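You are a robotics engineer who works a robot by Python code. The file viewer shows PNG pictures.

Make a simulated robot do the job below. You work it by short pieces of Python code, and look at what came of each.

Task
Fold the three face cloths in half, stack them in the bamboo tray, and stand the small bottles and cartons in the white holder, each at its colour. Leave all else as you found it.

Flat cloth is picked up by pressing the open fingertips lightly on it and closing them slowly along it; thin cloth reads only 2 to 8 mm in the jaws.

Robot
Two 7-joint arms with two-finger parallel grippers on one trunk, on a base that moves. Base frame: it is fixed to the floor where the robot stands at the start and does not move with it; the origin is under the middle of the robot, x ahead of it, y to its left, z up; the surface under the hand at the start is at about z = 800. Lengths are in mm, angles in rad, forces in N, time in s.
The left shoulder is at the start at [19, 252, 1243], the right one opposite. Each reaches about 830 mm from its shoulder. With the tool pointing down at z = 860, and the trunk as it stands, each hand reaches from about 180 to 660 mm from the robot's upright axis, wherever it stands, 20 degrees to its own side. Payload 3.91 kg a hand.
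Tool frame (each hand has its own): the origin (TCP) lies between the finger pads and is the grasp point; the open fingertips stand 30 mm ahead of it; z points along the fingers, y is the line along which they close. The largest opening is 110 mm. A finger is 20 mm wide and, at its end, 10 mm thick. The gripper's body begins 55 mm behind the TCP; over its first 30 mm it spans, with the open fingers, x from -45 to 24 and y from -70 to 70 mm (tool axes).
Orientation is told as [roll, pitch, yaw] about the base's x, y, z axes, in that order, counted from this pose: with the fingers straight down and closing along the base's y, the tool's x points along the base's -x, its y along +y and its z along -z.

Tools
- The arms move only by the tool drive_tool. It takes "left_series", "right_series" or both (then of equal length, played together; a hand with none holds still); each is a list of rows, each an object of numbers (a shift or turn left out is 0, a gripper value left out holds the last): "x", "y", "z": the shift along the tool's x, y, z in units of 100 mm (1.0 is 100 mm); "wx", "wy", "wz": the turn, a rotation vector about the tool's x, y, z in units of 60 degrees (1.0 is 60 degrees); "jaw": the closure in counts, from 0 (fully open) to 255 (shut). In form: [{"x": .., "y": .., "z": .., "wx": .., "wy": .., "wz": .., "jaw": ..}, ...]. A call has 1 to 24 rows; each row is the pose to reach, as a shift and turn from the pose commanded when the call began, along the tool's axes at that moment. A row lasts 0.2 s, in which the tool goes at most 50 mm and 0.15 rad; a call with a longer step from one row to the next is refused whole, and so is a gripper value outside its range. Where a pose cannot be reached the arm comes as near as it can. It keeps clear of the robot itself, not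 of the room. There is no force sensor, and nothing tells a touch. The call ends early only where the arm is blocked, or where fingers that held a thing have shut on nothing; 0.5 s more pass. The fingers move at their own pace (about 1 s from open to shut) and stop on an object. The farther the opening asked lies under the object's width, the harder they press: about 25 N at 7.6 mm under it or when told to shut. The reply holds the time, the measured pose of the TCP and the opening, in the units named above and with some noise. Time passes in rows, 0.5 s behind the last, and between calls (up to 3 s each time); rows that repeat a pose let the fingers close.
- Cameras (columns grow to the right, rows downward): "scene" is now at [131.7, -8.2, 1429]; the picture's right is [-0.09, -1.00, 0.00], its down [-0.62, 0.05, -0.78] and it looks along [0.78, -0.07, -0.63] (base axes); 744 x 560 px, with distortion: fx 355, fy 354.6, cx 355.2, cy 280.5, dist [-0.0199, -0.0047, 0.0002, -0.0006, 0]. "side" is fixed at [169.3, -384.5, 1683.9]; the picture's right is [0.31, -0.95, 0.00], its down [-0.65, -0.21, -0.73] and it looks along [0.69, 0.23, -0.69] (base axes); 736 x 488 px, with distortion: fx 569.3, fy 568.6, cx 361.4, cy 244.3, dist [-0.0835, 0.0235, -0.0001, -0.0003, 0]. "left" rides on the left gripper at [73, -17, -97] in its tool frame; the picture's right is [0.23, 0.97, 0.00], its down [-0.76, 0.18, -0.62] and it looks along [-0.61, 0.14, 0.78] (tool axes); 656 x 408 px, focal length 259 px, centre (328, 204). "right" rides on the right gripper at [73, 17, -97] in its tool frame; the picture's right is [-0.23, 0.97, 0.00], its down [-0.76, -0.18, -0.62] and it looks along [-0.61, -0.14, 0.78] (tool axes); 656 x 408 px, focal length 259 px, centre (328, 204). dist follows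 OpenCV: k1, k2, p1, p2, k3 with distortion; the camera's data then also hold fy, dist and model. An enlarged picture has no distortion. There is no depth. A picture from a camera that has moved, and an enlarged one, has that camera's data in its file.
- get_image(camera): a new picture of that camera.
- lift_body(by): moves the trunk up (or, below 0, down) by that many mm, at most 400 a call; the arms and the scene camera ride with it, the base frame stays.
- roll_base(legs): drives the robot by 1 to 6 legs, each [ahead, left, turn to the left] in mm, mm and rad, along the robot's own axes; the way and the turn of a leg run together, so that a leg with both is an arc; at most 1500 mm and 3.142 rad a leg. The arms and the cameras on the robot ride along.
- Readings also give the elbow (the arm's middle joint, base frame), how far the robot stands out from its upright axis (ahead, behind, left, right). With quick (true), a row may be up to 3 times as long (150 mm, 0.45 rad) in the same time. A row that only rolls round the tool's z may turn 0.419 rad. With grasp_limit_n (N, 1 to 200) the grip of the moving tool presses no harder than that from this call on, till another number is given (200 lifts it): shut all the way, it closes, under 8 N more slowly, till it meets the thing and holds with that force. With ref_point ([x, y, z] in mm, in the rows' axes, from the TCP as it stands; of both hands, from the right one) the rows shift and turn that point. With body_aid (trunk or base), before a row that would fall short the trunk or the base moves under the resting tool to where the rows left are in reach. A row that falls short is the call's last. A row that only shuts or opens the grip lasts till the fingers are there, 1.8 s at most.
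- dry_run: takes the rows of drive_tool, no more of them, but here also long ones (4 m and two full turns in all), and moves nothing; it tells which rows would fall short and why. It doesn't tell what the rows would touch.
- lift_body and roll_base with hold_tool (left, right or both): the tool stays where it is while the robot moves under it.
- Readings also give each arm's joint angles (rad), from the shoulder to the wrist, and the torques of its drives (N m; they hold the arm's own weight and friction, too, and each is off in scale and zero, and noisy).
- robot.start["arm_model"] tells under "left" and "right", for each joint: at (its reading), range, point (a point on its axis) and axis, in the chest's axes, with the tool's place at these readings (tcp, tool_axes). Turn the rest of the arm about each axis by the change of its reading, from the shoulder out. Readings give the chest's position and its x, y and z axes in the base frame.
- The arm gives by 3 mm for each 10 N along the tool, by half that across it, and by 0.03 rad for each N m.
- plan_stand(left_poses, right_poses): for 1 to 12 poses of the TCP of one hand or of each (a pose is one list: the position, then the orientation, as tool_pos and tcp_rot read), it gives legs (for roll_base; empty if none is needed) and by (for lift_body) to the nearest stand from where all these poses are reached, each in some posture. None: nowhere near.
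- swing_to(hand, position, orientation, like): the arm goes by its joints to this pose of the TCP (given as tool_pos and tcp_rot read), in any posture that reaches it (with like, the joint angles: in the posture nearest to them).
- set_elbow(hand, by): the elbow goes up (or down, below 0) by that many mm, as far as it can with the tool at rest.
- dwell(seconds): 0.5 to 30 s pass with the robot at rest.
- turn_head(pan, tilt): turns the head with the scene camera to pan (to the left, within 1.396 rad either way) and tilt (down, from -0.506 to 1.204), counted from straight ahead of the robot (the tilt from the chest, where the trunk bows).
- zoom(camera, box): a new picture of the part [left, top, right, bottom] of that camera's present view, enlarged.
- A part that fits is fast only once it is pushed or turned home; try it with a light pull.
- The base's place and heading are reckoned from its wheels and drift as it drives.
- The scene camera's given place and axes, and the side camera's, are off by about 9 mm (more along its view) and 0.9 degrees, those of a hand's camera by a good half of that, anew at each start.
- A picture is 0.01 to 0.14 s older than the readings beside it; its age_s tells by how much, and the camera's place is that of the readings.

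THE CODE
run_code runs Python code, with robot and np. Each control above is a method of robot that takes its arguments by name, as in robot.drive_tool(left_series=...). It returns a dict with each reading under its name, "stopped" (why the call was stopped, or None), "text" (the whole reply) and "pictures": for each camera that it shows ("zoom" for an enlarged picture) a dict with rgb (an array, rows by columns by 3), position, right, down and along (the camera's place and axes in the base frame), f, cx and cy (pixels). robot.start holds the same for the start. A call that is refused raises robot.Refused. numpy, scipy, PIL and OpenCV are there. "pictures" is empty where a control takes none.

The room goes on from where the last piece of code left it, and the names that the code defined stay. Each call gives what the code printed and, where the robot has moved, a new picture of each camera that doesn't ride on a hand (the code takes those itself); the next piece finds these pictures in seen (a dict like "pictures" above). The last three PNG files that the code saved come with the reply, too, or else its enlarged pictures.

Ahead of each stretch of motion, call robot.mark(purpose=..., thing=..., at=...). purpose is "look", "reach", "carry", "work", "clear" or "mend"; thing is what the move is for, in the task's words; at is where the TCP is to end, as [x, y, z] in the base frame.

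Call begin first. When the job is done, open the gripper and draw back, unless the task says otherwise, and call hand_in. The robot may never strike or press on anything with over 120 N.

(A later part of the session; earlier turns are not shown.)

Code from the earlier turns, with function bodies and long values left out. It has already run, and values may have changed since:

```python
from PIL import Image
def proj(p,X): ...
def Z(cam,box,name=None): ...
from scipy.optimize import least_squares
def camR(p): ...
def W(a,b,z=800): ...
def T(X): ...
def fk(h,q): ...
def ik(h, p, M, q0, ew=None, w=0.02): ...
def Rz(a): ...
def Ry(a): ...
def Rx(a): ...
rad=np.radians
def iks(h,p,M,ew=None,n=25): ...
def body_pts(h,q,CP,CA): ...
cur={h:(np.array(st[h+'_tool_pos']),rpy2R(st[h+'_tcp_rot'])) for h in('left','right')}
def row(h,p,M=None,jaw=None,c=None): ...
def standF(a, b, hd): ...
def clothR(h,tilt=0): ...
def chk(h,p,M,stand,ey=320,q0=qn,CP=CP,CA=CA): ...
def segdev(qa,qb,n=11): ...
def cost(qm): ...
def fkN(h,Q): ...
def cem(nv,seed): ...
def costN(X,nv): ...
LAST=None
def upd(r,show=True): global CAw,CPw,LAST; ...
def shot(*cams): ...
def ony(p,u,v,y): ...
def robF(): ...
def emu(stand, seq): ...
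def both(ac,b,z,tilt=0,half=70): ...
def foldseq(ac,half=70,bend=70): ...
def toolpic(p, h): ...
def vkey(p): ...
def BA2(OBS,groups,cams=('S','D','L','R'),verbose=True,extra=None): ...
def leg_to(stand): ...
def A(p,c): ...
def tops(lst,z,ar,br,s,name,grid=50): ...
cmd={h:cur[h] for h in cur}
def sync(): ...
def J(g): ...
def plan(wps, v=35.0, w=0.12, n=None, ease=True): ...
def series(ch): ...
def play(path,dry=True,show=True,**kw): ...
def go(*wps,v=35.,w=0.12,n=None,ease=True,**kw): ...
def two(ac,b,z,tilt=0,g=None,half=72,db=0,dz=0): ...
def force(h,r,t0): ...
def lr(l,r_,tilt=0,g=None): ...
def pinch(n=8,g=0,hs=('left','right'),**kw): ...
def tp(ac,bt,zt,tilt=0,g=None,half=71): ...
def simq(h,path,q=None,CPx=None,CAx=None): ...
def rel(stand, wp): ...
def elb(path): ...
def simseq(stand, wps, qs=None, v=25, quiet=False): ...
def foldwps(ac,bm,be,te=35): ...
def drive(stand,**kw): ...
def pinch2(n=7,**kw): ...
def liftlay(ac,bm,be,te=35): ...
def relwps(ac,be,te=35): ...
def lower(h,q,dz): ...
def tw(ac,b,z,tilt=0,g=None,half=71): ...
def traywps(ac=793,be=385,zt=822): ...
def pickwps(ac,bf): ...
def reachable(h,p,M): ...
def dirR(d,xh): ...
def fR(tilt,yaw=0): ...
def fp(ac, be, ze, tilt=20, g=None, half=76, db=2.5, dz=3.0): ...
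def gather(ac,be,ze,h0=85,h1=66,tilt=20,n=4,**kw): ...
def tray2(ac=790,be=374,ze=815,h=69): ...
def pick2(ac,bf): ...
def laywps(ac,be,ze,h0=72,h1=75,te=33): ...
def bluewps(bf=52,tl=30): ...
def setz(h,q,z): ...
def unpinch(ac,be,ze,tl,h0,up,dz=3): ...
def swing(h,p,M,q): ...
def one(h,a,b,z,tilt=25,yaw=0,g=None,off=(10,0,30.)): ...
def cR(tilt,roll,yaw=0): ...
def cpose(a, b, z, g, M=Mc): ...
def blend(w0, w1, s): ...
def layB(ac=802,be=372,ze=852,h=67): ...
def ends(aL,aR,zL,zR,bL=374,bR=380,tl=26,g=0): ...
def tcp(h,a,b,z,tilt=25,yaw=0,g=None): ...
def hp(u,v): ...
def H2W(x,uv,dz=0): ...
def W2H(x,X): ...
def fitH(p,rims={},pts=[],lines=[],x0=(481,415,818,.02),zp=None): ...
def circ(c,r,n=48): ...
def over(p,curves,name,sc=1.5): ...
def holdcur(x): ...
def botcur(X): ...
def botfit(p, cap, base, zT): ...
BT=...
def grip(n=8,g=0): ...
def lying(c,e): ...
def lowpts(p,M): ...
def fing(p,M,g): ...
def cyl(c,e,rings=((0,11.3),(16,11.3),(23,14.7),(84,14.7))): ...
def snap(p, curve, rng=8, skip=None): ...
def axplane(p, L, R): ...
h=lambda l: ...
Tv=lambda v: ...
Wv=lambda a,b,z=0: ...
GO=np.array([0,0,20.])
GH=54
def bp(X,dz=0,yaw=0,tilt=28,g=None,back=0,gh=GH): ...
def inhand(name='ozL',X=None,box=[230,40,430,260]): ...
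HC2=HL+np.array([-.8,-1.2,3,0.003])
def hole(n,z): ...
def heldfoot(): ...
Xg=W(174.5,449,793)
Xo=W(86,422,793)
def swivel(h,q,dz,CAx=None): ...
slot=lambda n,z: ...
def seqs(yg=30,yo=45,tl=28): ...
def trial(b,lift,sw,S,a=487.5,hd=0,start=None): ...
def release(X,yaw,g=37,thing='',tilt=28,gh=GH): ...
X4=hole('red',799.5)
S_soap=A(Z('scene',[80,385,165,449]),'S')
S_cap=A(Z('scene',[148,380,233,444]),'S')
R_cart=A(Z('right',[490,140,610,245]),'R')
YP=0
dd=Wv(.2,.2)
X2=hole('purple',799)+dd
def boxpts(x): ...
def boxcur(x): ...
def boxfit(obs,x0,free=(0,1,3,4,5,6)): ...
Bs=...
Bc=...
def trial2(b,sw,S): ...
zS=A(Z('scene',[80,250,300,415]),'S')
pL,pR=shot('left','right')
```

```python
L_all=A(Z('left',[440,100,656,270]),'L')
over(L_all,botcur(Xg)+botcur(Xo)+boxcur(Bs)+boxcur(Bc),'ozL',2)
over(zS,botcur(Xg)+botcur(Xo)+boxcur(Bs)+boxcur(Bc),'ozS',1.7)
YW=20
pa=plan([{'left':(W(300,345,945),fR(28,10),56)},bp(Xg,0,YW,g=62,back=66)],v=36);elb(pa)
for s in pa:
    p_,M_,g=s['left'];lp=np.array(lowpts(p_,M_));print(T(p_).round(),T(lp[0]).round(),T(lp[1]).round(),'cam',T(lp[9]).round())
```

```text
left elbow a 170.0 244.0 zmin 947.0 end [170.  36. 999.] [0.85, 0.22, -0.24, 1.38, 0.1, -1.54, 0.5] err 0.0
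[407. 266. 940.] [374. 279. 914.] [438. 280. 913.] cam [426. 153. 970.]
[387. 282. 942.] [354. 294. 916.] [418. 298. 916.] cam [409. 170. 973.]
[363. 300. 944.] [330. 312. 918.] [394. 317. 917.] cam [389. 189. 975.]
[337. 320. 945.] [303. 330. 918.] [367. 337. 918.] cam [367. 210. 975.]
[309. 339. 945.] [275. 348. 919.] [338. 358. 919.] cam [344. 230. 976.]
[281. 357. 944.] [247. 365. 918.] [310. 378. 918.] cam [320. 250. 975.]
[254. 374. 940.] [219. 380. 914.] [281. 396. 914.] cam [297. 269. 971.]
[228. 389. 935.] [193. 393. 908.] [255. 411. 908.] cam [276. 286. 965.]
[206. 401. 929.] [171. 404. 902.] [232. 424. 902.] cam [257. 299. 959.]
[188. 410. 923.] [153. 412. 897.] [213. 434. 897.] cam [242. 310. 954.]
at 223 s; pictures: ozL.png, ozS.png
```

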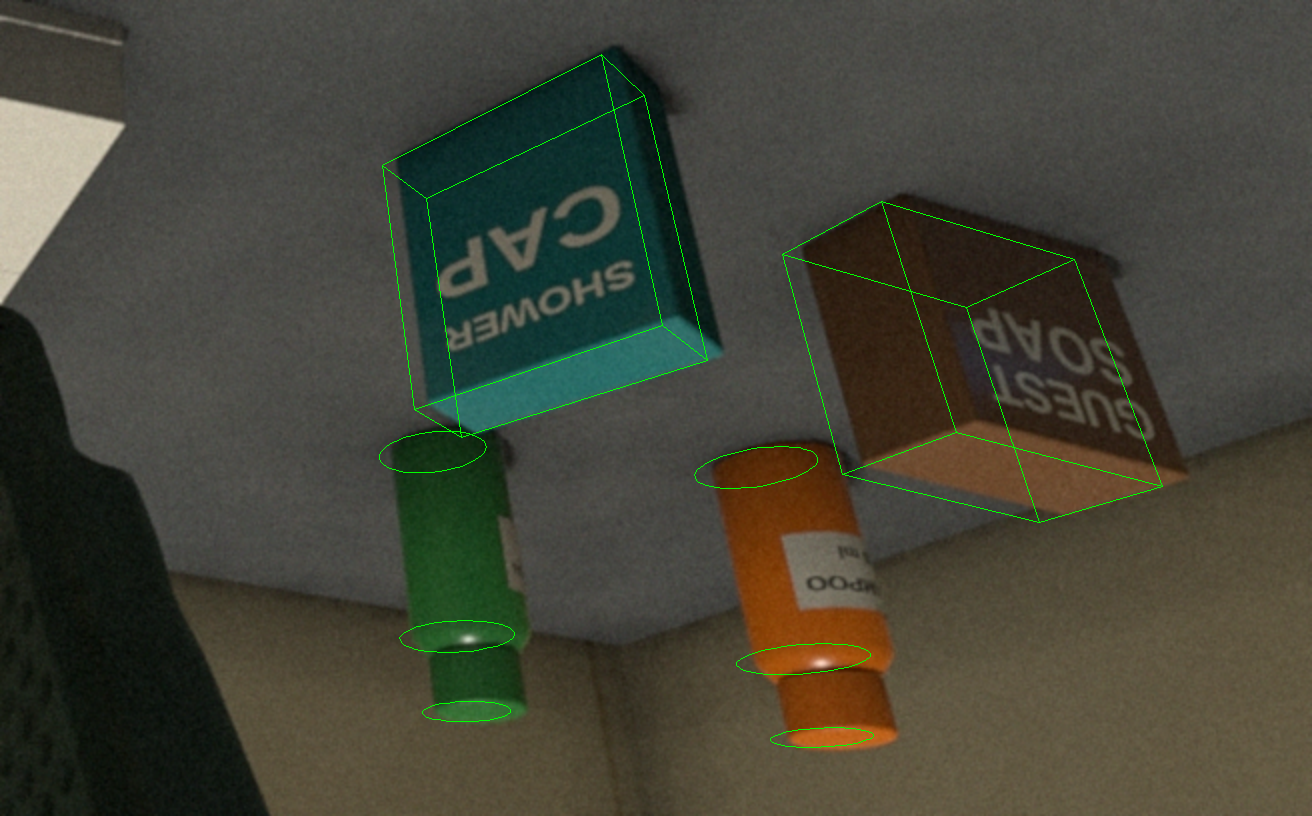

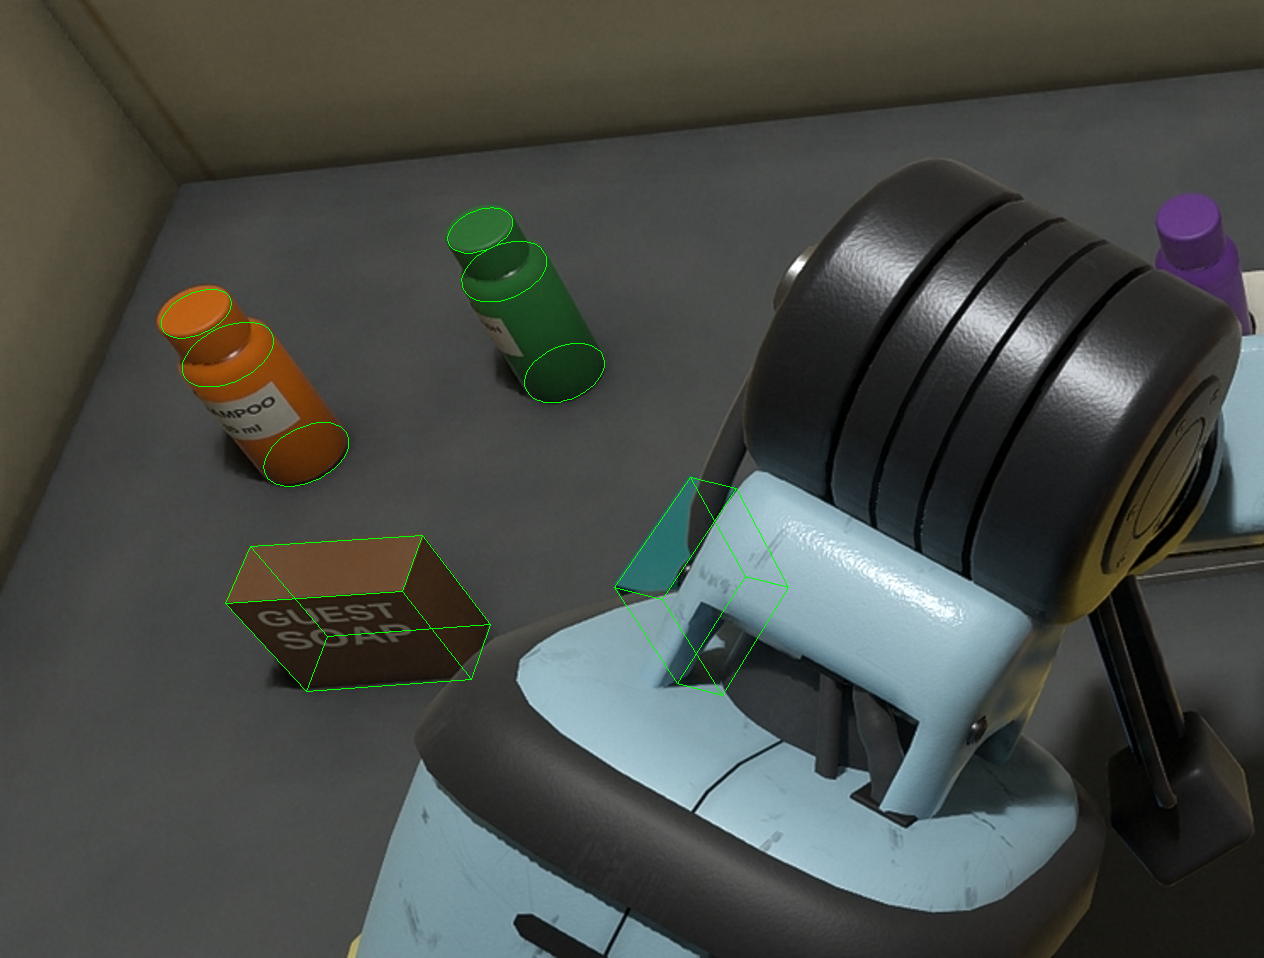

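```python
Xg=Xg+Wv(-2.5,-3);Xo=Xo+Wv(-3,-4)
r=go({'left':(W(300,345,945),fR(28,10),56)},bp(Xg,0,YW,g=62,back=66),v=36)
zL=A(Z('left',[230,40,430,260]),'L');over(zL,botcur(Xg),'ozL',2)
pL,=shot('left');over(A(pL,'L'),botcur(Xg)+botcur(Xo),'oL',2)
```

```text
t 225.1 stopped None {}
  left [186.43 407.39 922.2 ] gap 63.2 elb [170.8   33.18 996.9 ] q [0.84, 0.22, -0.23, 1.39, 0.09, -1.54, 0.49]
  right [715.82 171.66 924.9 ] gap 80.3 elb [ 903.82 -153.4   953.  ] q [0.19, 0.52, -0.14, 2.28, 0.73, -1.55, -0.2]
at 225 s; pictures: scene, side, ozL.png, left.png, oL.png
```

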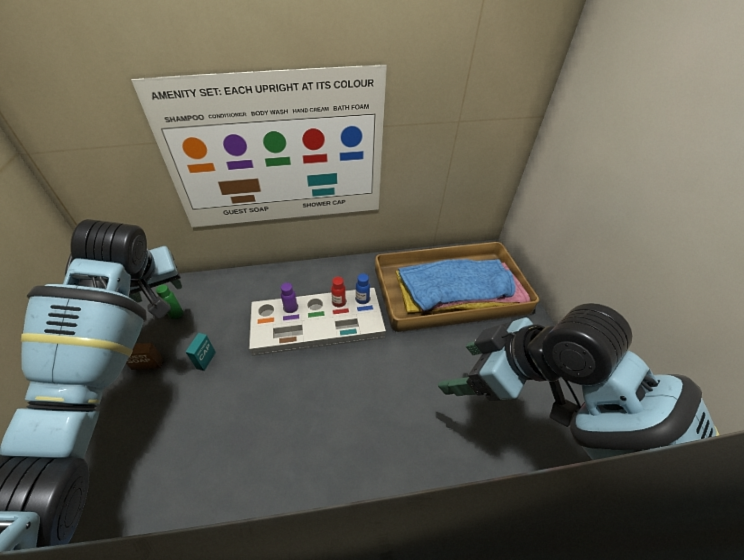

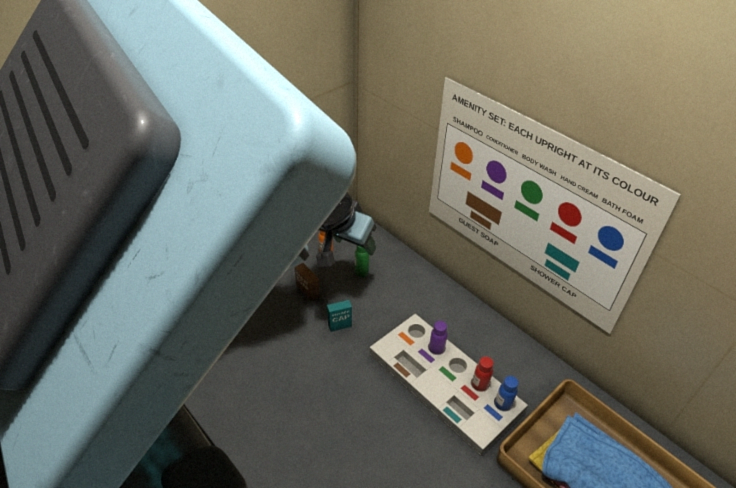

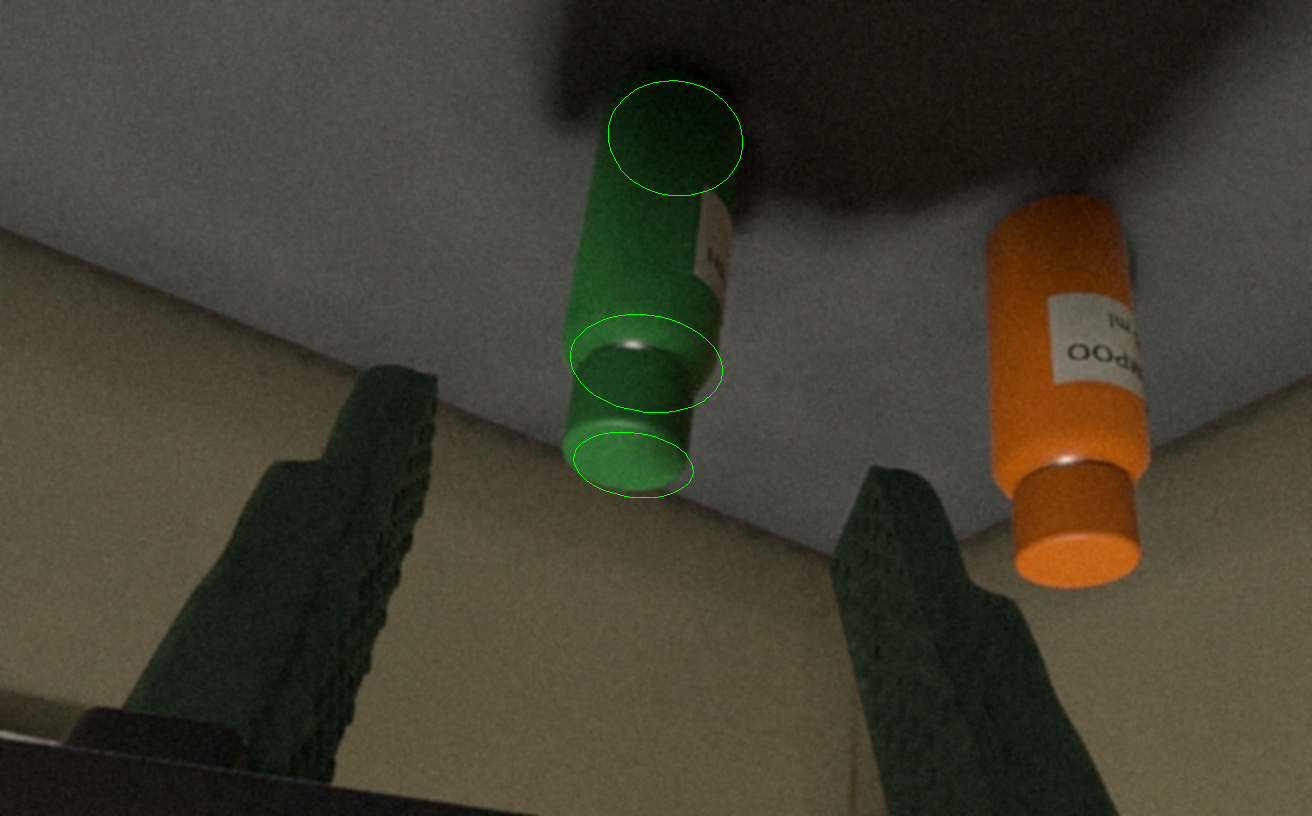

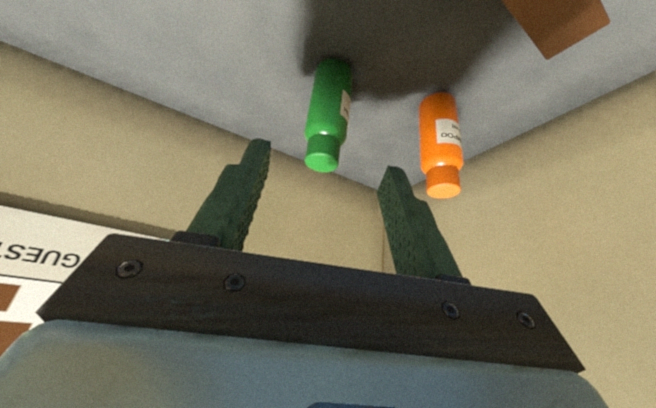

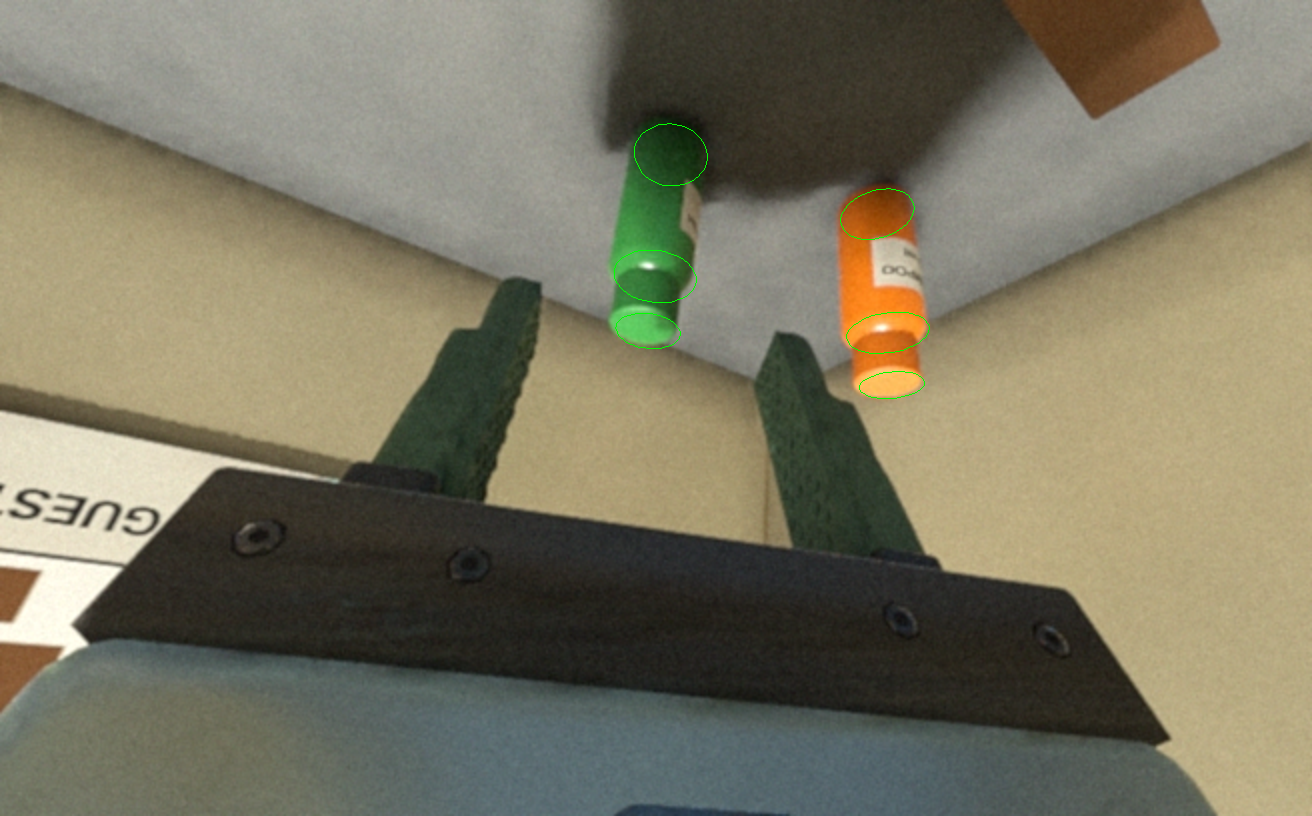

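```python
Xg=botfit(zL,np.array([626,455])/2,np.array([668,66])/2,793)
Xo=botfit(zL,np.array([1078,559])/2,np.array([1075,196])/2,793)
over(zL,botcur(Xg)+botcur(Xo),'ozL0',2)
S_hold2=A(Z('scene',[240,270,400,370]),'S');D_hold=A(Z('side',[360,300,540,440]),'D')
r=go(bp(Xg,0,YW,g=56,back=25),bp(Xg,0,YW,g=46),v=22)
zL=A(Z('left',[230,40,430,260]),'L');over(zL,botcur(Xg),'ozL',2)
print(T(heldfoot()),T(Xg))
```

```text
[174.75 443.81  -0.16] [-0.   0.1 -0.  -0.1]
[ 84.66 418.09  -0.9 ] [-0.   0.4 -0.2 -0.6]
t 226.4 stopped None {}
  left [178.97 434.45 863.9 ] gap 48.2 elb [ 180.22   44.76 1006.1 ] q [0.88, 0.19, -0.24, 1.12, 0.08, -1.31, 0.48]
  right [715.81 171.88 924.9 ] gap 80.3 elb [ 903.82 -153.4   953.  ] q [0.19, 0.52, -0.14, 2.28, 0.73, -1.55, -0.2]
[175.78 443.3  792.24] [174.75 443.81 792.84]
at 226 s; pictures: scene, side, ozL0.png, ozL.png
```

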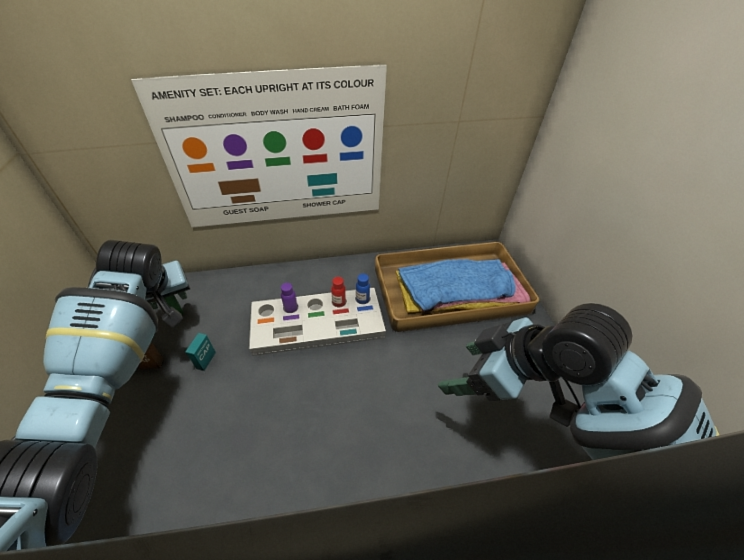

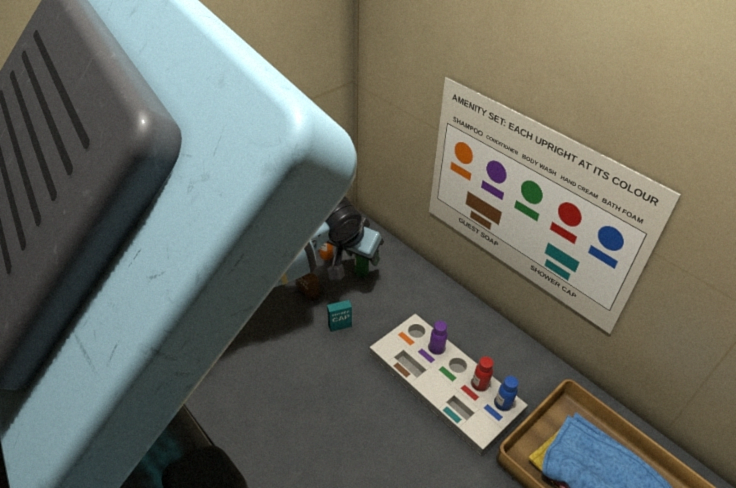

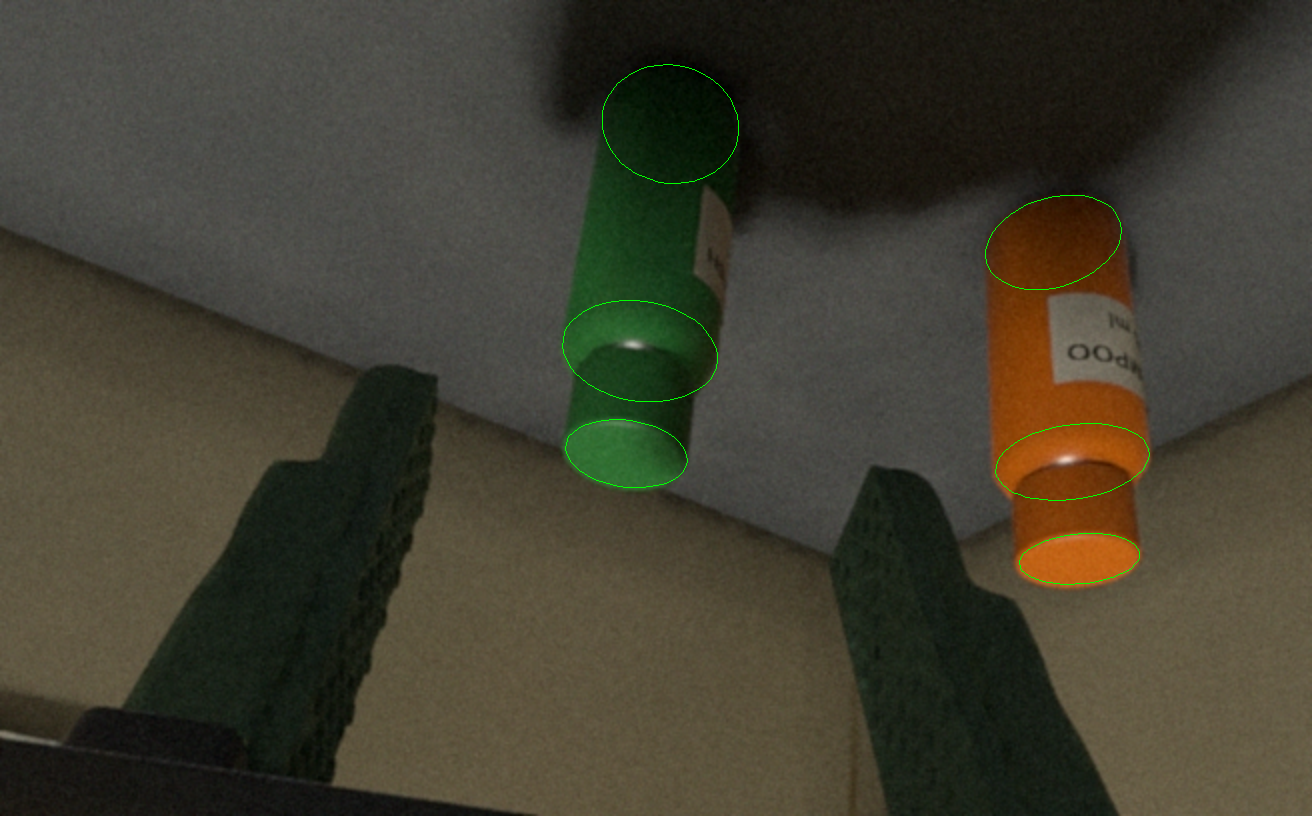

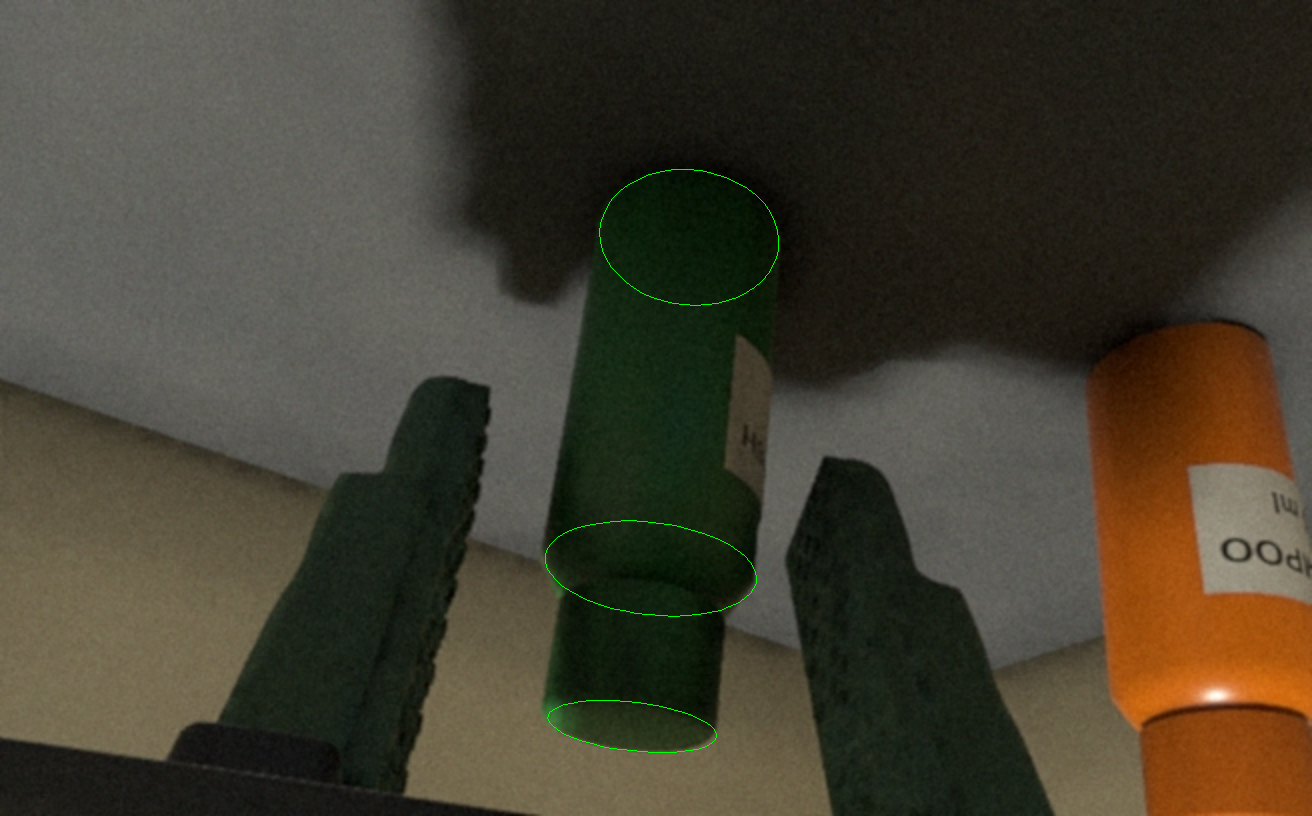

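```python
r=grip(8)
assert 27<r['left_finger_gap']<31
YP=0
Xh=hole('green',829)+Wv(0,-.8)
robot.mark(purpose='carry',thing='green bottle',at=bp(hole('green',799),0,YP)['left'][0].tolist())
pa=plan([bp(Xg,24,YW,g=0),bp(W(290,462,846),0,12,g=0),bp(W(420,464,852),0,4,g=0),bp(W(474,445,848),0,1,g=0),bp(Xh+Wv(0,6,9),0,YP,g=0),bp(Xh,0,YP,g=0)],v=30);elb(pa)
fo=lambda s:s['left'][0]+s['left'][1]@GO-[0,0,GH]
print(min(np.linalg.norm((fo(s)-X2)[:2]) for s in pa),min(np.linalg.norm((fo(s)-X4)[:2]) for s in pa))
r=play(pa)
zL=A(Z('left',[220,20,460,260]),'L');over(zL,botcur(heldfoot())+holdcur(HC2),'ozL',2)
aR=A(Z('right',[325,180,415,260]),'R');Image.fromarray(aR['rgb']).resize((1312,816),Image.BICUBIC).save('zR.png')
```

```text
t 228.1 stopped None {}
  left [179.15 434.32 864.  ] gap 29.2 elb [ 180.27   44.68 1005.1 ] q [0.88, 0.19, -0.24, 1.12, 0.08, -1.31, 0.48]
  right [715.86 171.8  924.8 ] gap 80.3 elb [ 903.82 -153.4   953.  ] q [0.19, 0.52, -0.14, 2.28, 0.73, -1.55, -0.2]
left elbow a 178.0 325.0 zmin 1008.0 end [ 320.   51. 1020.] [0.93, -0.21, -0.52, 1.1, -0.06, -1.41, 0.56] err 0.0
51.3575684224457 52.87722256922837
t 231.6 stopped None {}
  left [481.72 400.04 901.6 ] gap 29.2 elb [ 320.14   51.74 1020.2 ] q [0.93, -0.21, -0.53, 1.1, -0.05, -1.41, 0.56]
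  right [715.81 171.88 924.9 ] gap 80.3 elb [ 903.82 -153.4   953.  ] q [0.19, 0.52, -0.14, 2.28, 0.73, -1.55, -0.2]
at 232 s; pictures: scene, side, ozL.png, zR.png
```

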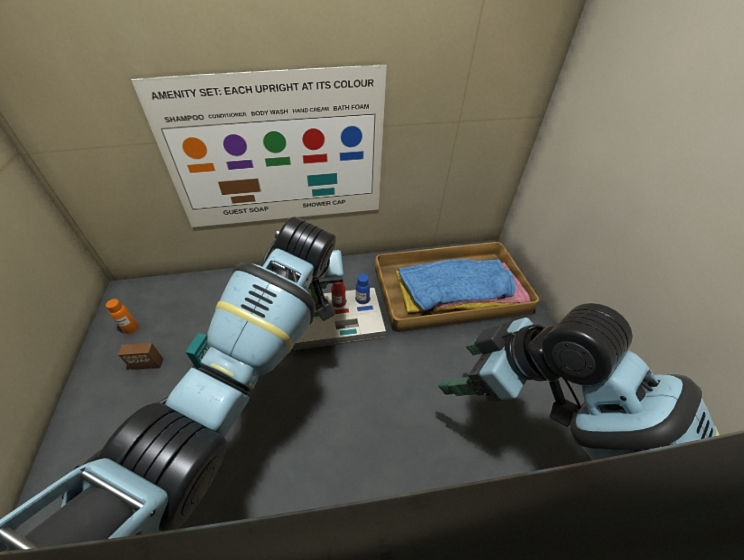

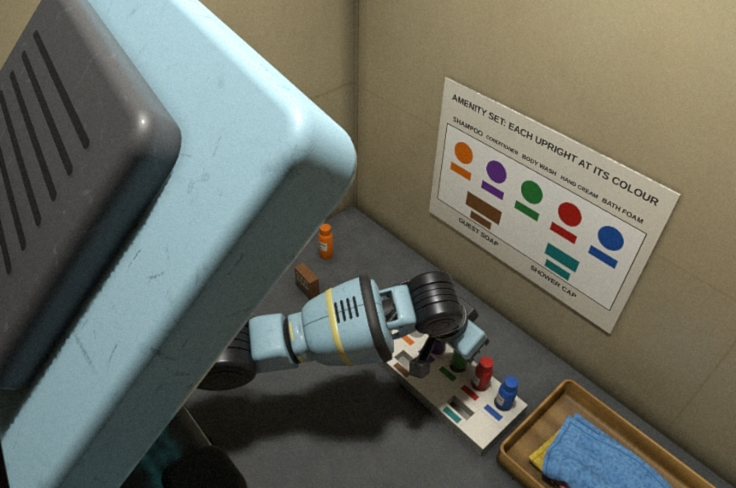

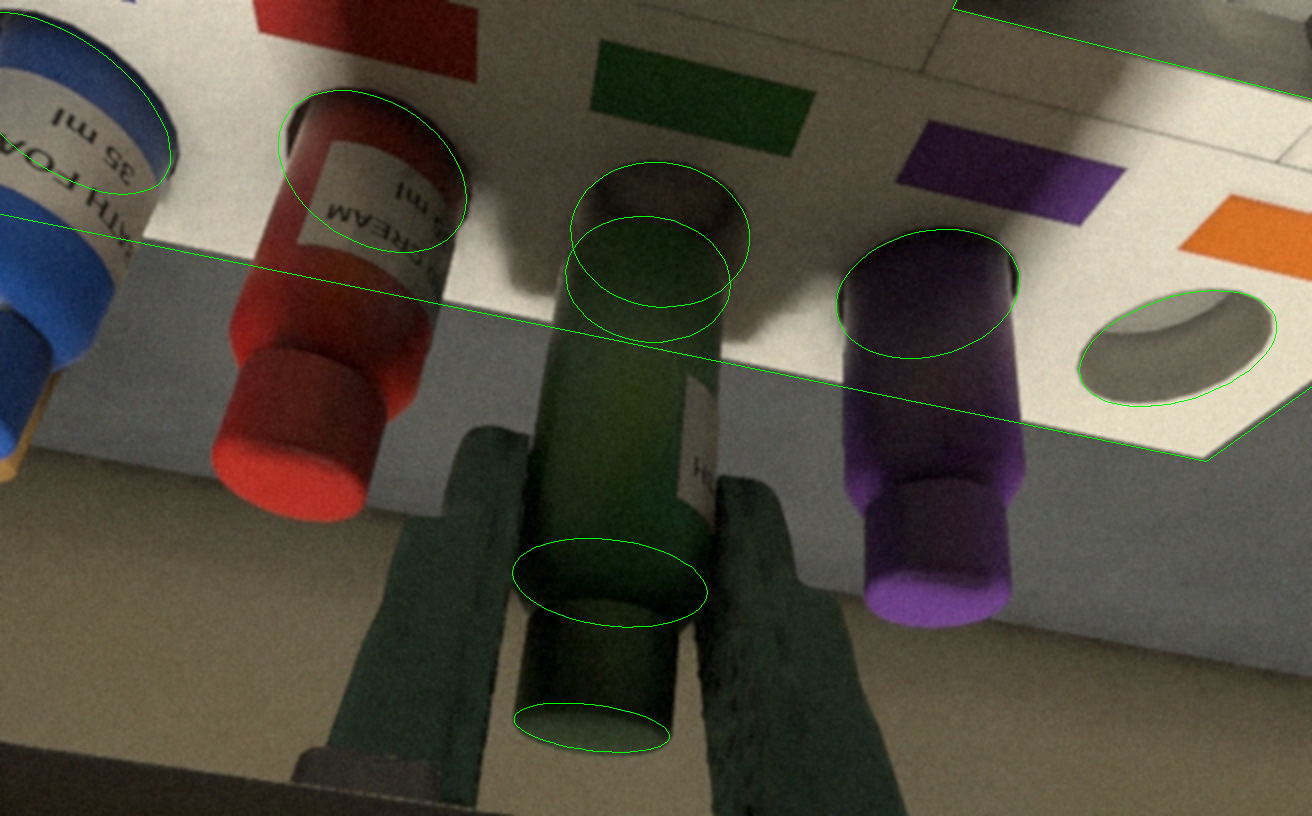

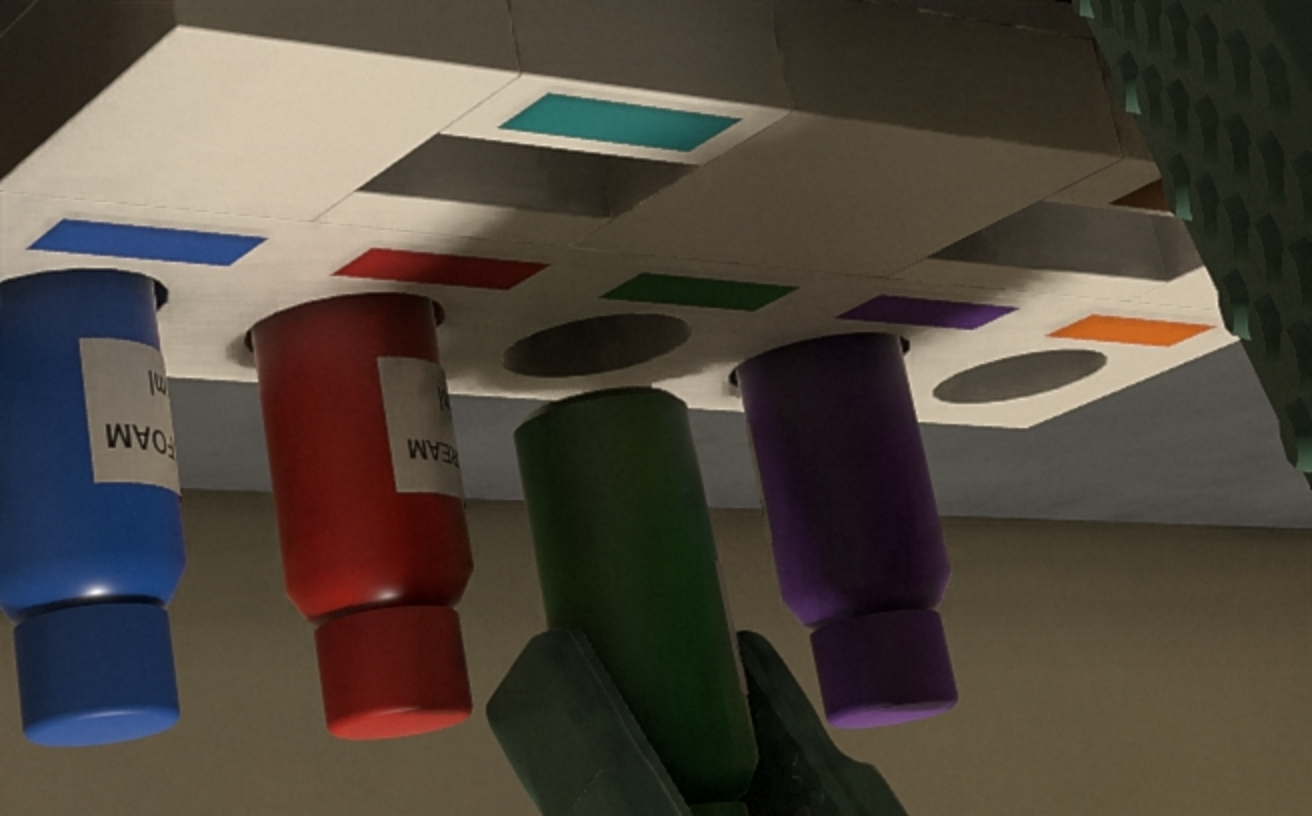

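```python
dd=Wv(-1.4,-.8-.9)
r=go(bp(hole('green',824)+dd,0,YP,g=0),bp(hole('green',815)+dd,0,YP,g=0),bp(hole('green',798.8)+dd,0,YP,g=0),v=7)
print('dz',(cur['left'][0]-cmd['left'][0])[2],T(heldfoot()))
zL=A(Z('left',[220,20,460,260]),'L');over(zL,botcur(heldfoot())+holdcur(HC2),'ozL',2)
aR=A(Z('right',[325,180,415,260]),'R');Image.fromarray(aR['rgb']).resize((1312,816),Image.BICUBIC).save('zR.png')
```

```text
t 233.1 stopped None {}
  left [479.52 399.45 871.6 ] gap 29.2 elb [ 319.51   46.5  1015.  ] q [0.91, -0.21, -0.53, 1.04, -0.06, -1.33, 0.57]
  right [715.86 171.8  924.8 ] gap 80.3 elb [ 903.82 -153.4   953.  ] q [0.19, 0.52, -0.14, 2.28, 0.73, -1.55, -0.2]
dz 0.741048142821569 [479.79 408.86 799.94]
at 233 s; pictures: scene, side, ozL.png, zR.png
```

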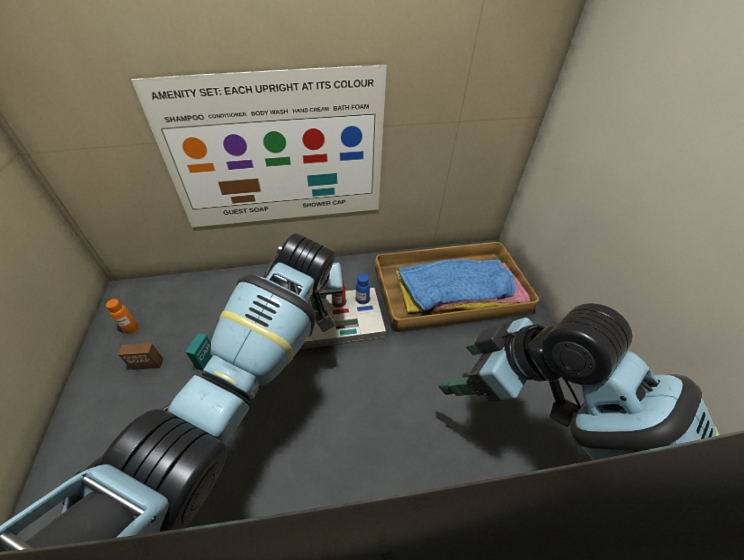

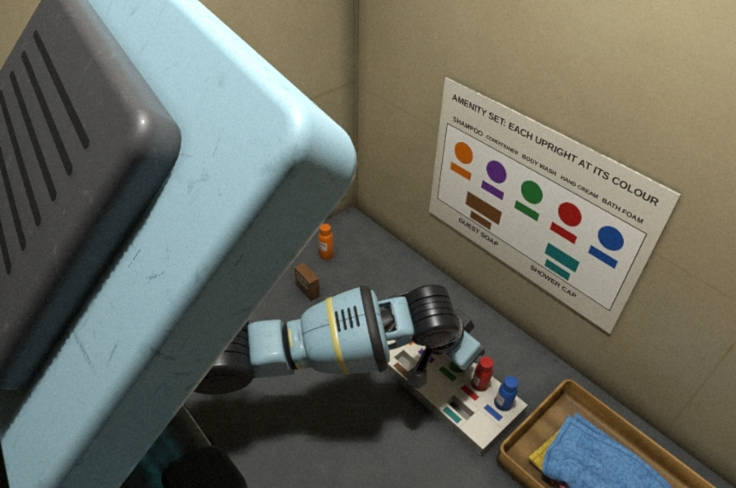

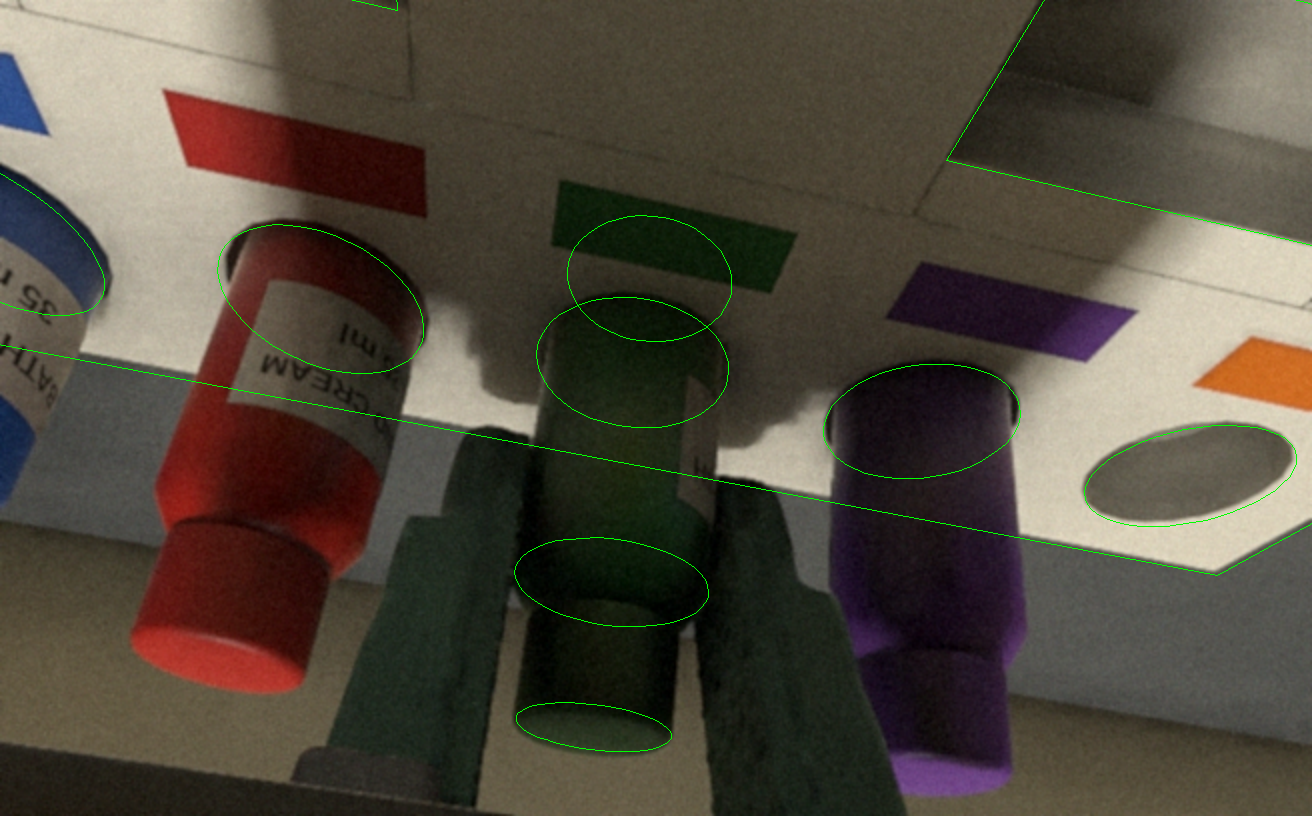

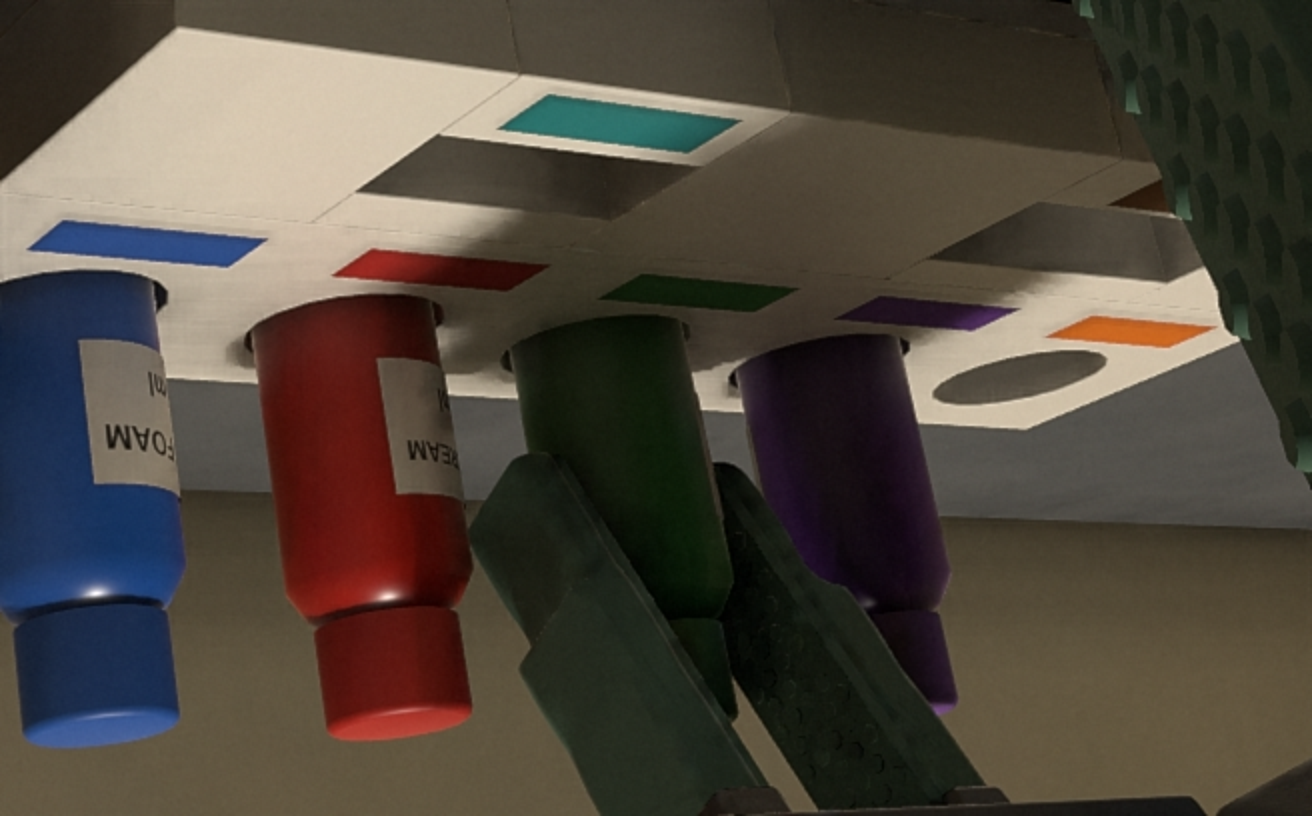

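```python
X3=hole('green',799.8)+dd;BT['green']=X3
YW=35
release(X3,YP,g=36.5,thing='green bottle')
pa=plan([bp(X3,4,YP,g=36.5,back=30),bp(X3,14,YP,g=36.5,back=60),{'left':(W(400,368,950),fR(28,6),44)},{'left':(W(230,375,945),fR(28,24),58)},bp(Xo,0,YW,g=60,back=66)],v=38);elb(pa)
for s in pa[:7]:
    p_,M_,g=s['left'];lp=np.array(lowpts(p_,M_));print(T(p_).round(),T(lp[0]).round(),T(lp[1]).round(),'cam',T(lp[9]).round())
robot.mark(purpose='reach',thing='orange bottle',at=bp(Xo,0,YW)['left'][0].tolist())
r=play(pa)
zL=A(Z('left',[230,40,430,260]),'L');over(zL,botcur(Xo),'ozL',2)
pL,=shot('left')
```

```text
t 233.7 stopped None {}
  left [479.52 399.45 871.5 ] gap 36.1 elb [ 319.51   46.5  1015.  ] q [0.91, -0.21, -0.53, 1.04, -0.06, -1.33, 0.57]
  right [715.86 171.8  924.8 ] gap 80.3 elb [ 903.82 -153.4   953.  ] q [0.19, 0.52, -0.14, 2.28, 0.73, -1.55, -0.2]
left elbow a 153.0 316.0 zmin 982.0 end [153.  19. 991.] [0.79, 0.26, -0.09, 1.43, 0.0, -1.59, 0.6] err 0.0
[479. 390. 892.] [447. 404. 865.] [511. 404. 865.] cam [496. 277. 922.]
[480. 379. 918.] [448. 393. 892.] [512. 393. 892.] cam [497. 266. 949.]
[477. 370. 940.] [445. 384. 914.] [509. 384. 914.] cam [494. 258. 971.]
[447. 368. 947.] [415. 381. 921.] [479. 383. 921.] cam [468. 256. 978.]
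[404. 368. 950.] [371. 379. 923.] [435. 385. 923.] cam [432. 258. 981.]
[367. 368. 950.] [333. 377. 923.] [396. 387. 923.] cam [402. 260. 981.]
[329. 370. 949.] [294. 376. 923.] [357. 391. 923.] cam [371. 264. 980.]
t 237.1 stopped None {}
  left [108.14 384.84 921.7 ] gap 60.2 elb [154.73  19.07 991.1 ] q [0.79, 0.26, -0.08, 1.42, -0.0, -1.59, 0.58]
  right [716.   171.76 924.8 ] gap 80.3 elb [ 904.55 -154.25  953.2 ] q [0.19, 0.52, -0.14, 2.28, 0.73, -1.55, -0.2]
at 237 s; pictures: scene, side, ozL.png, left.png
```

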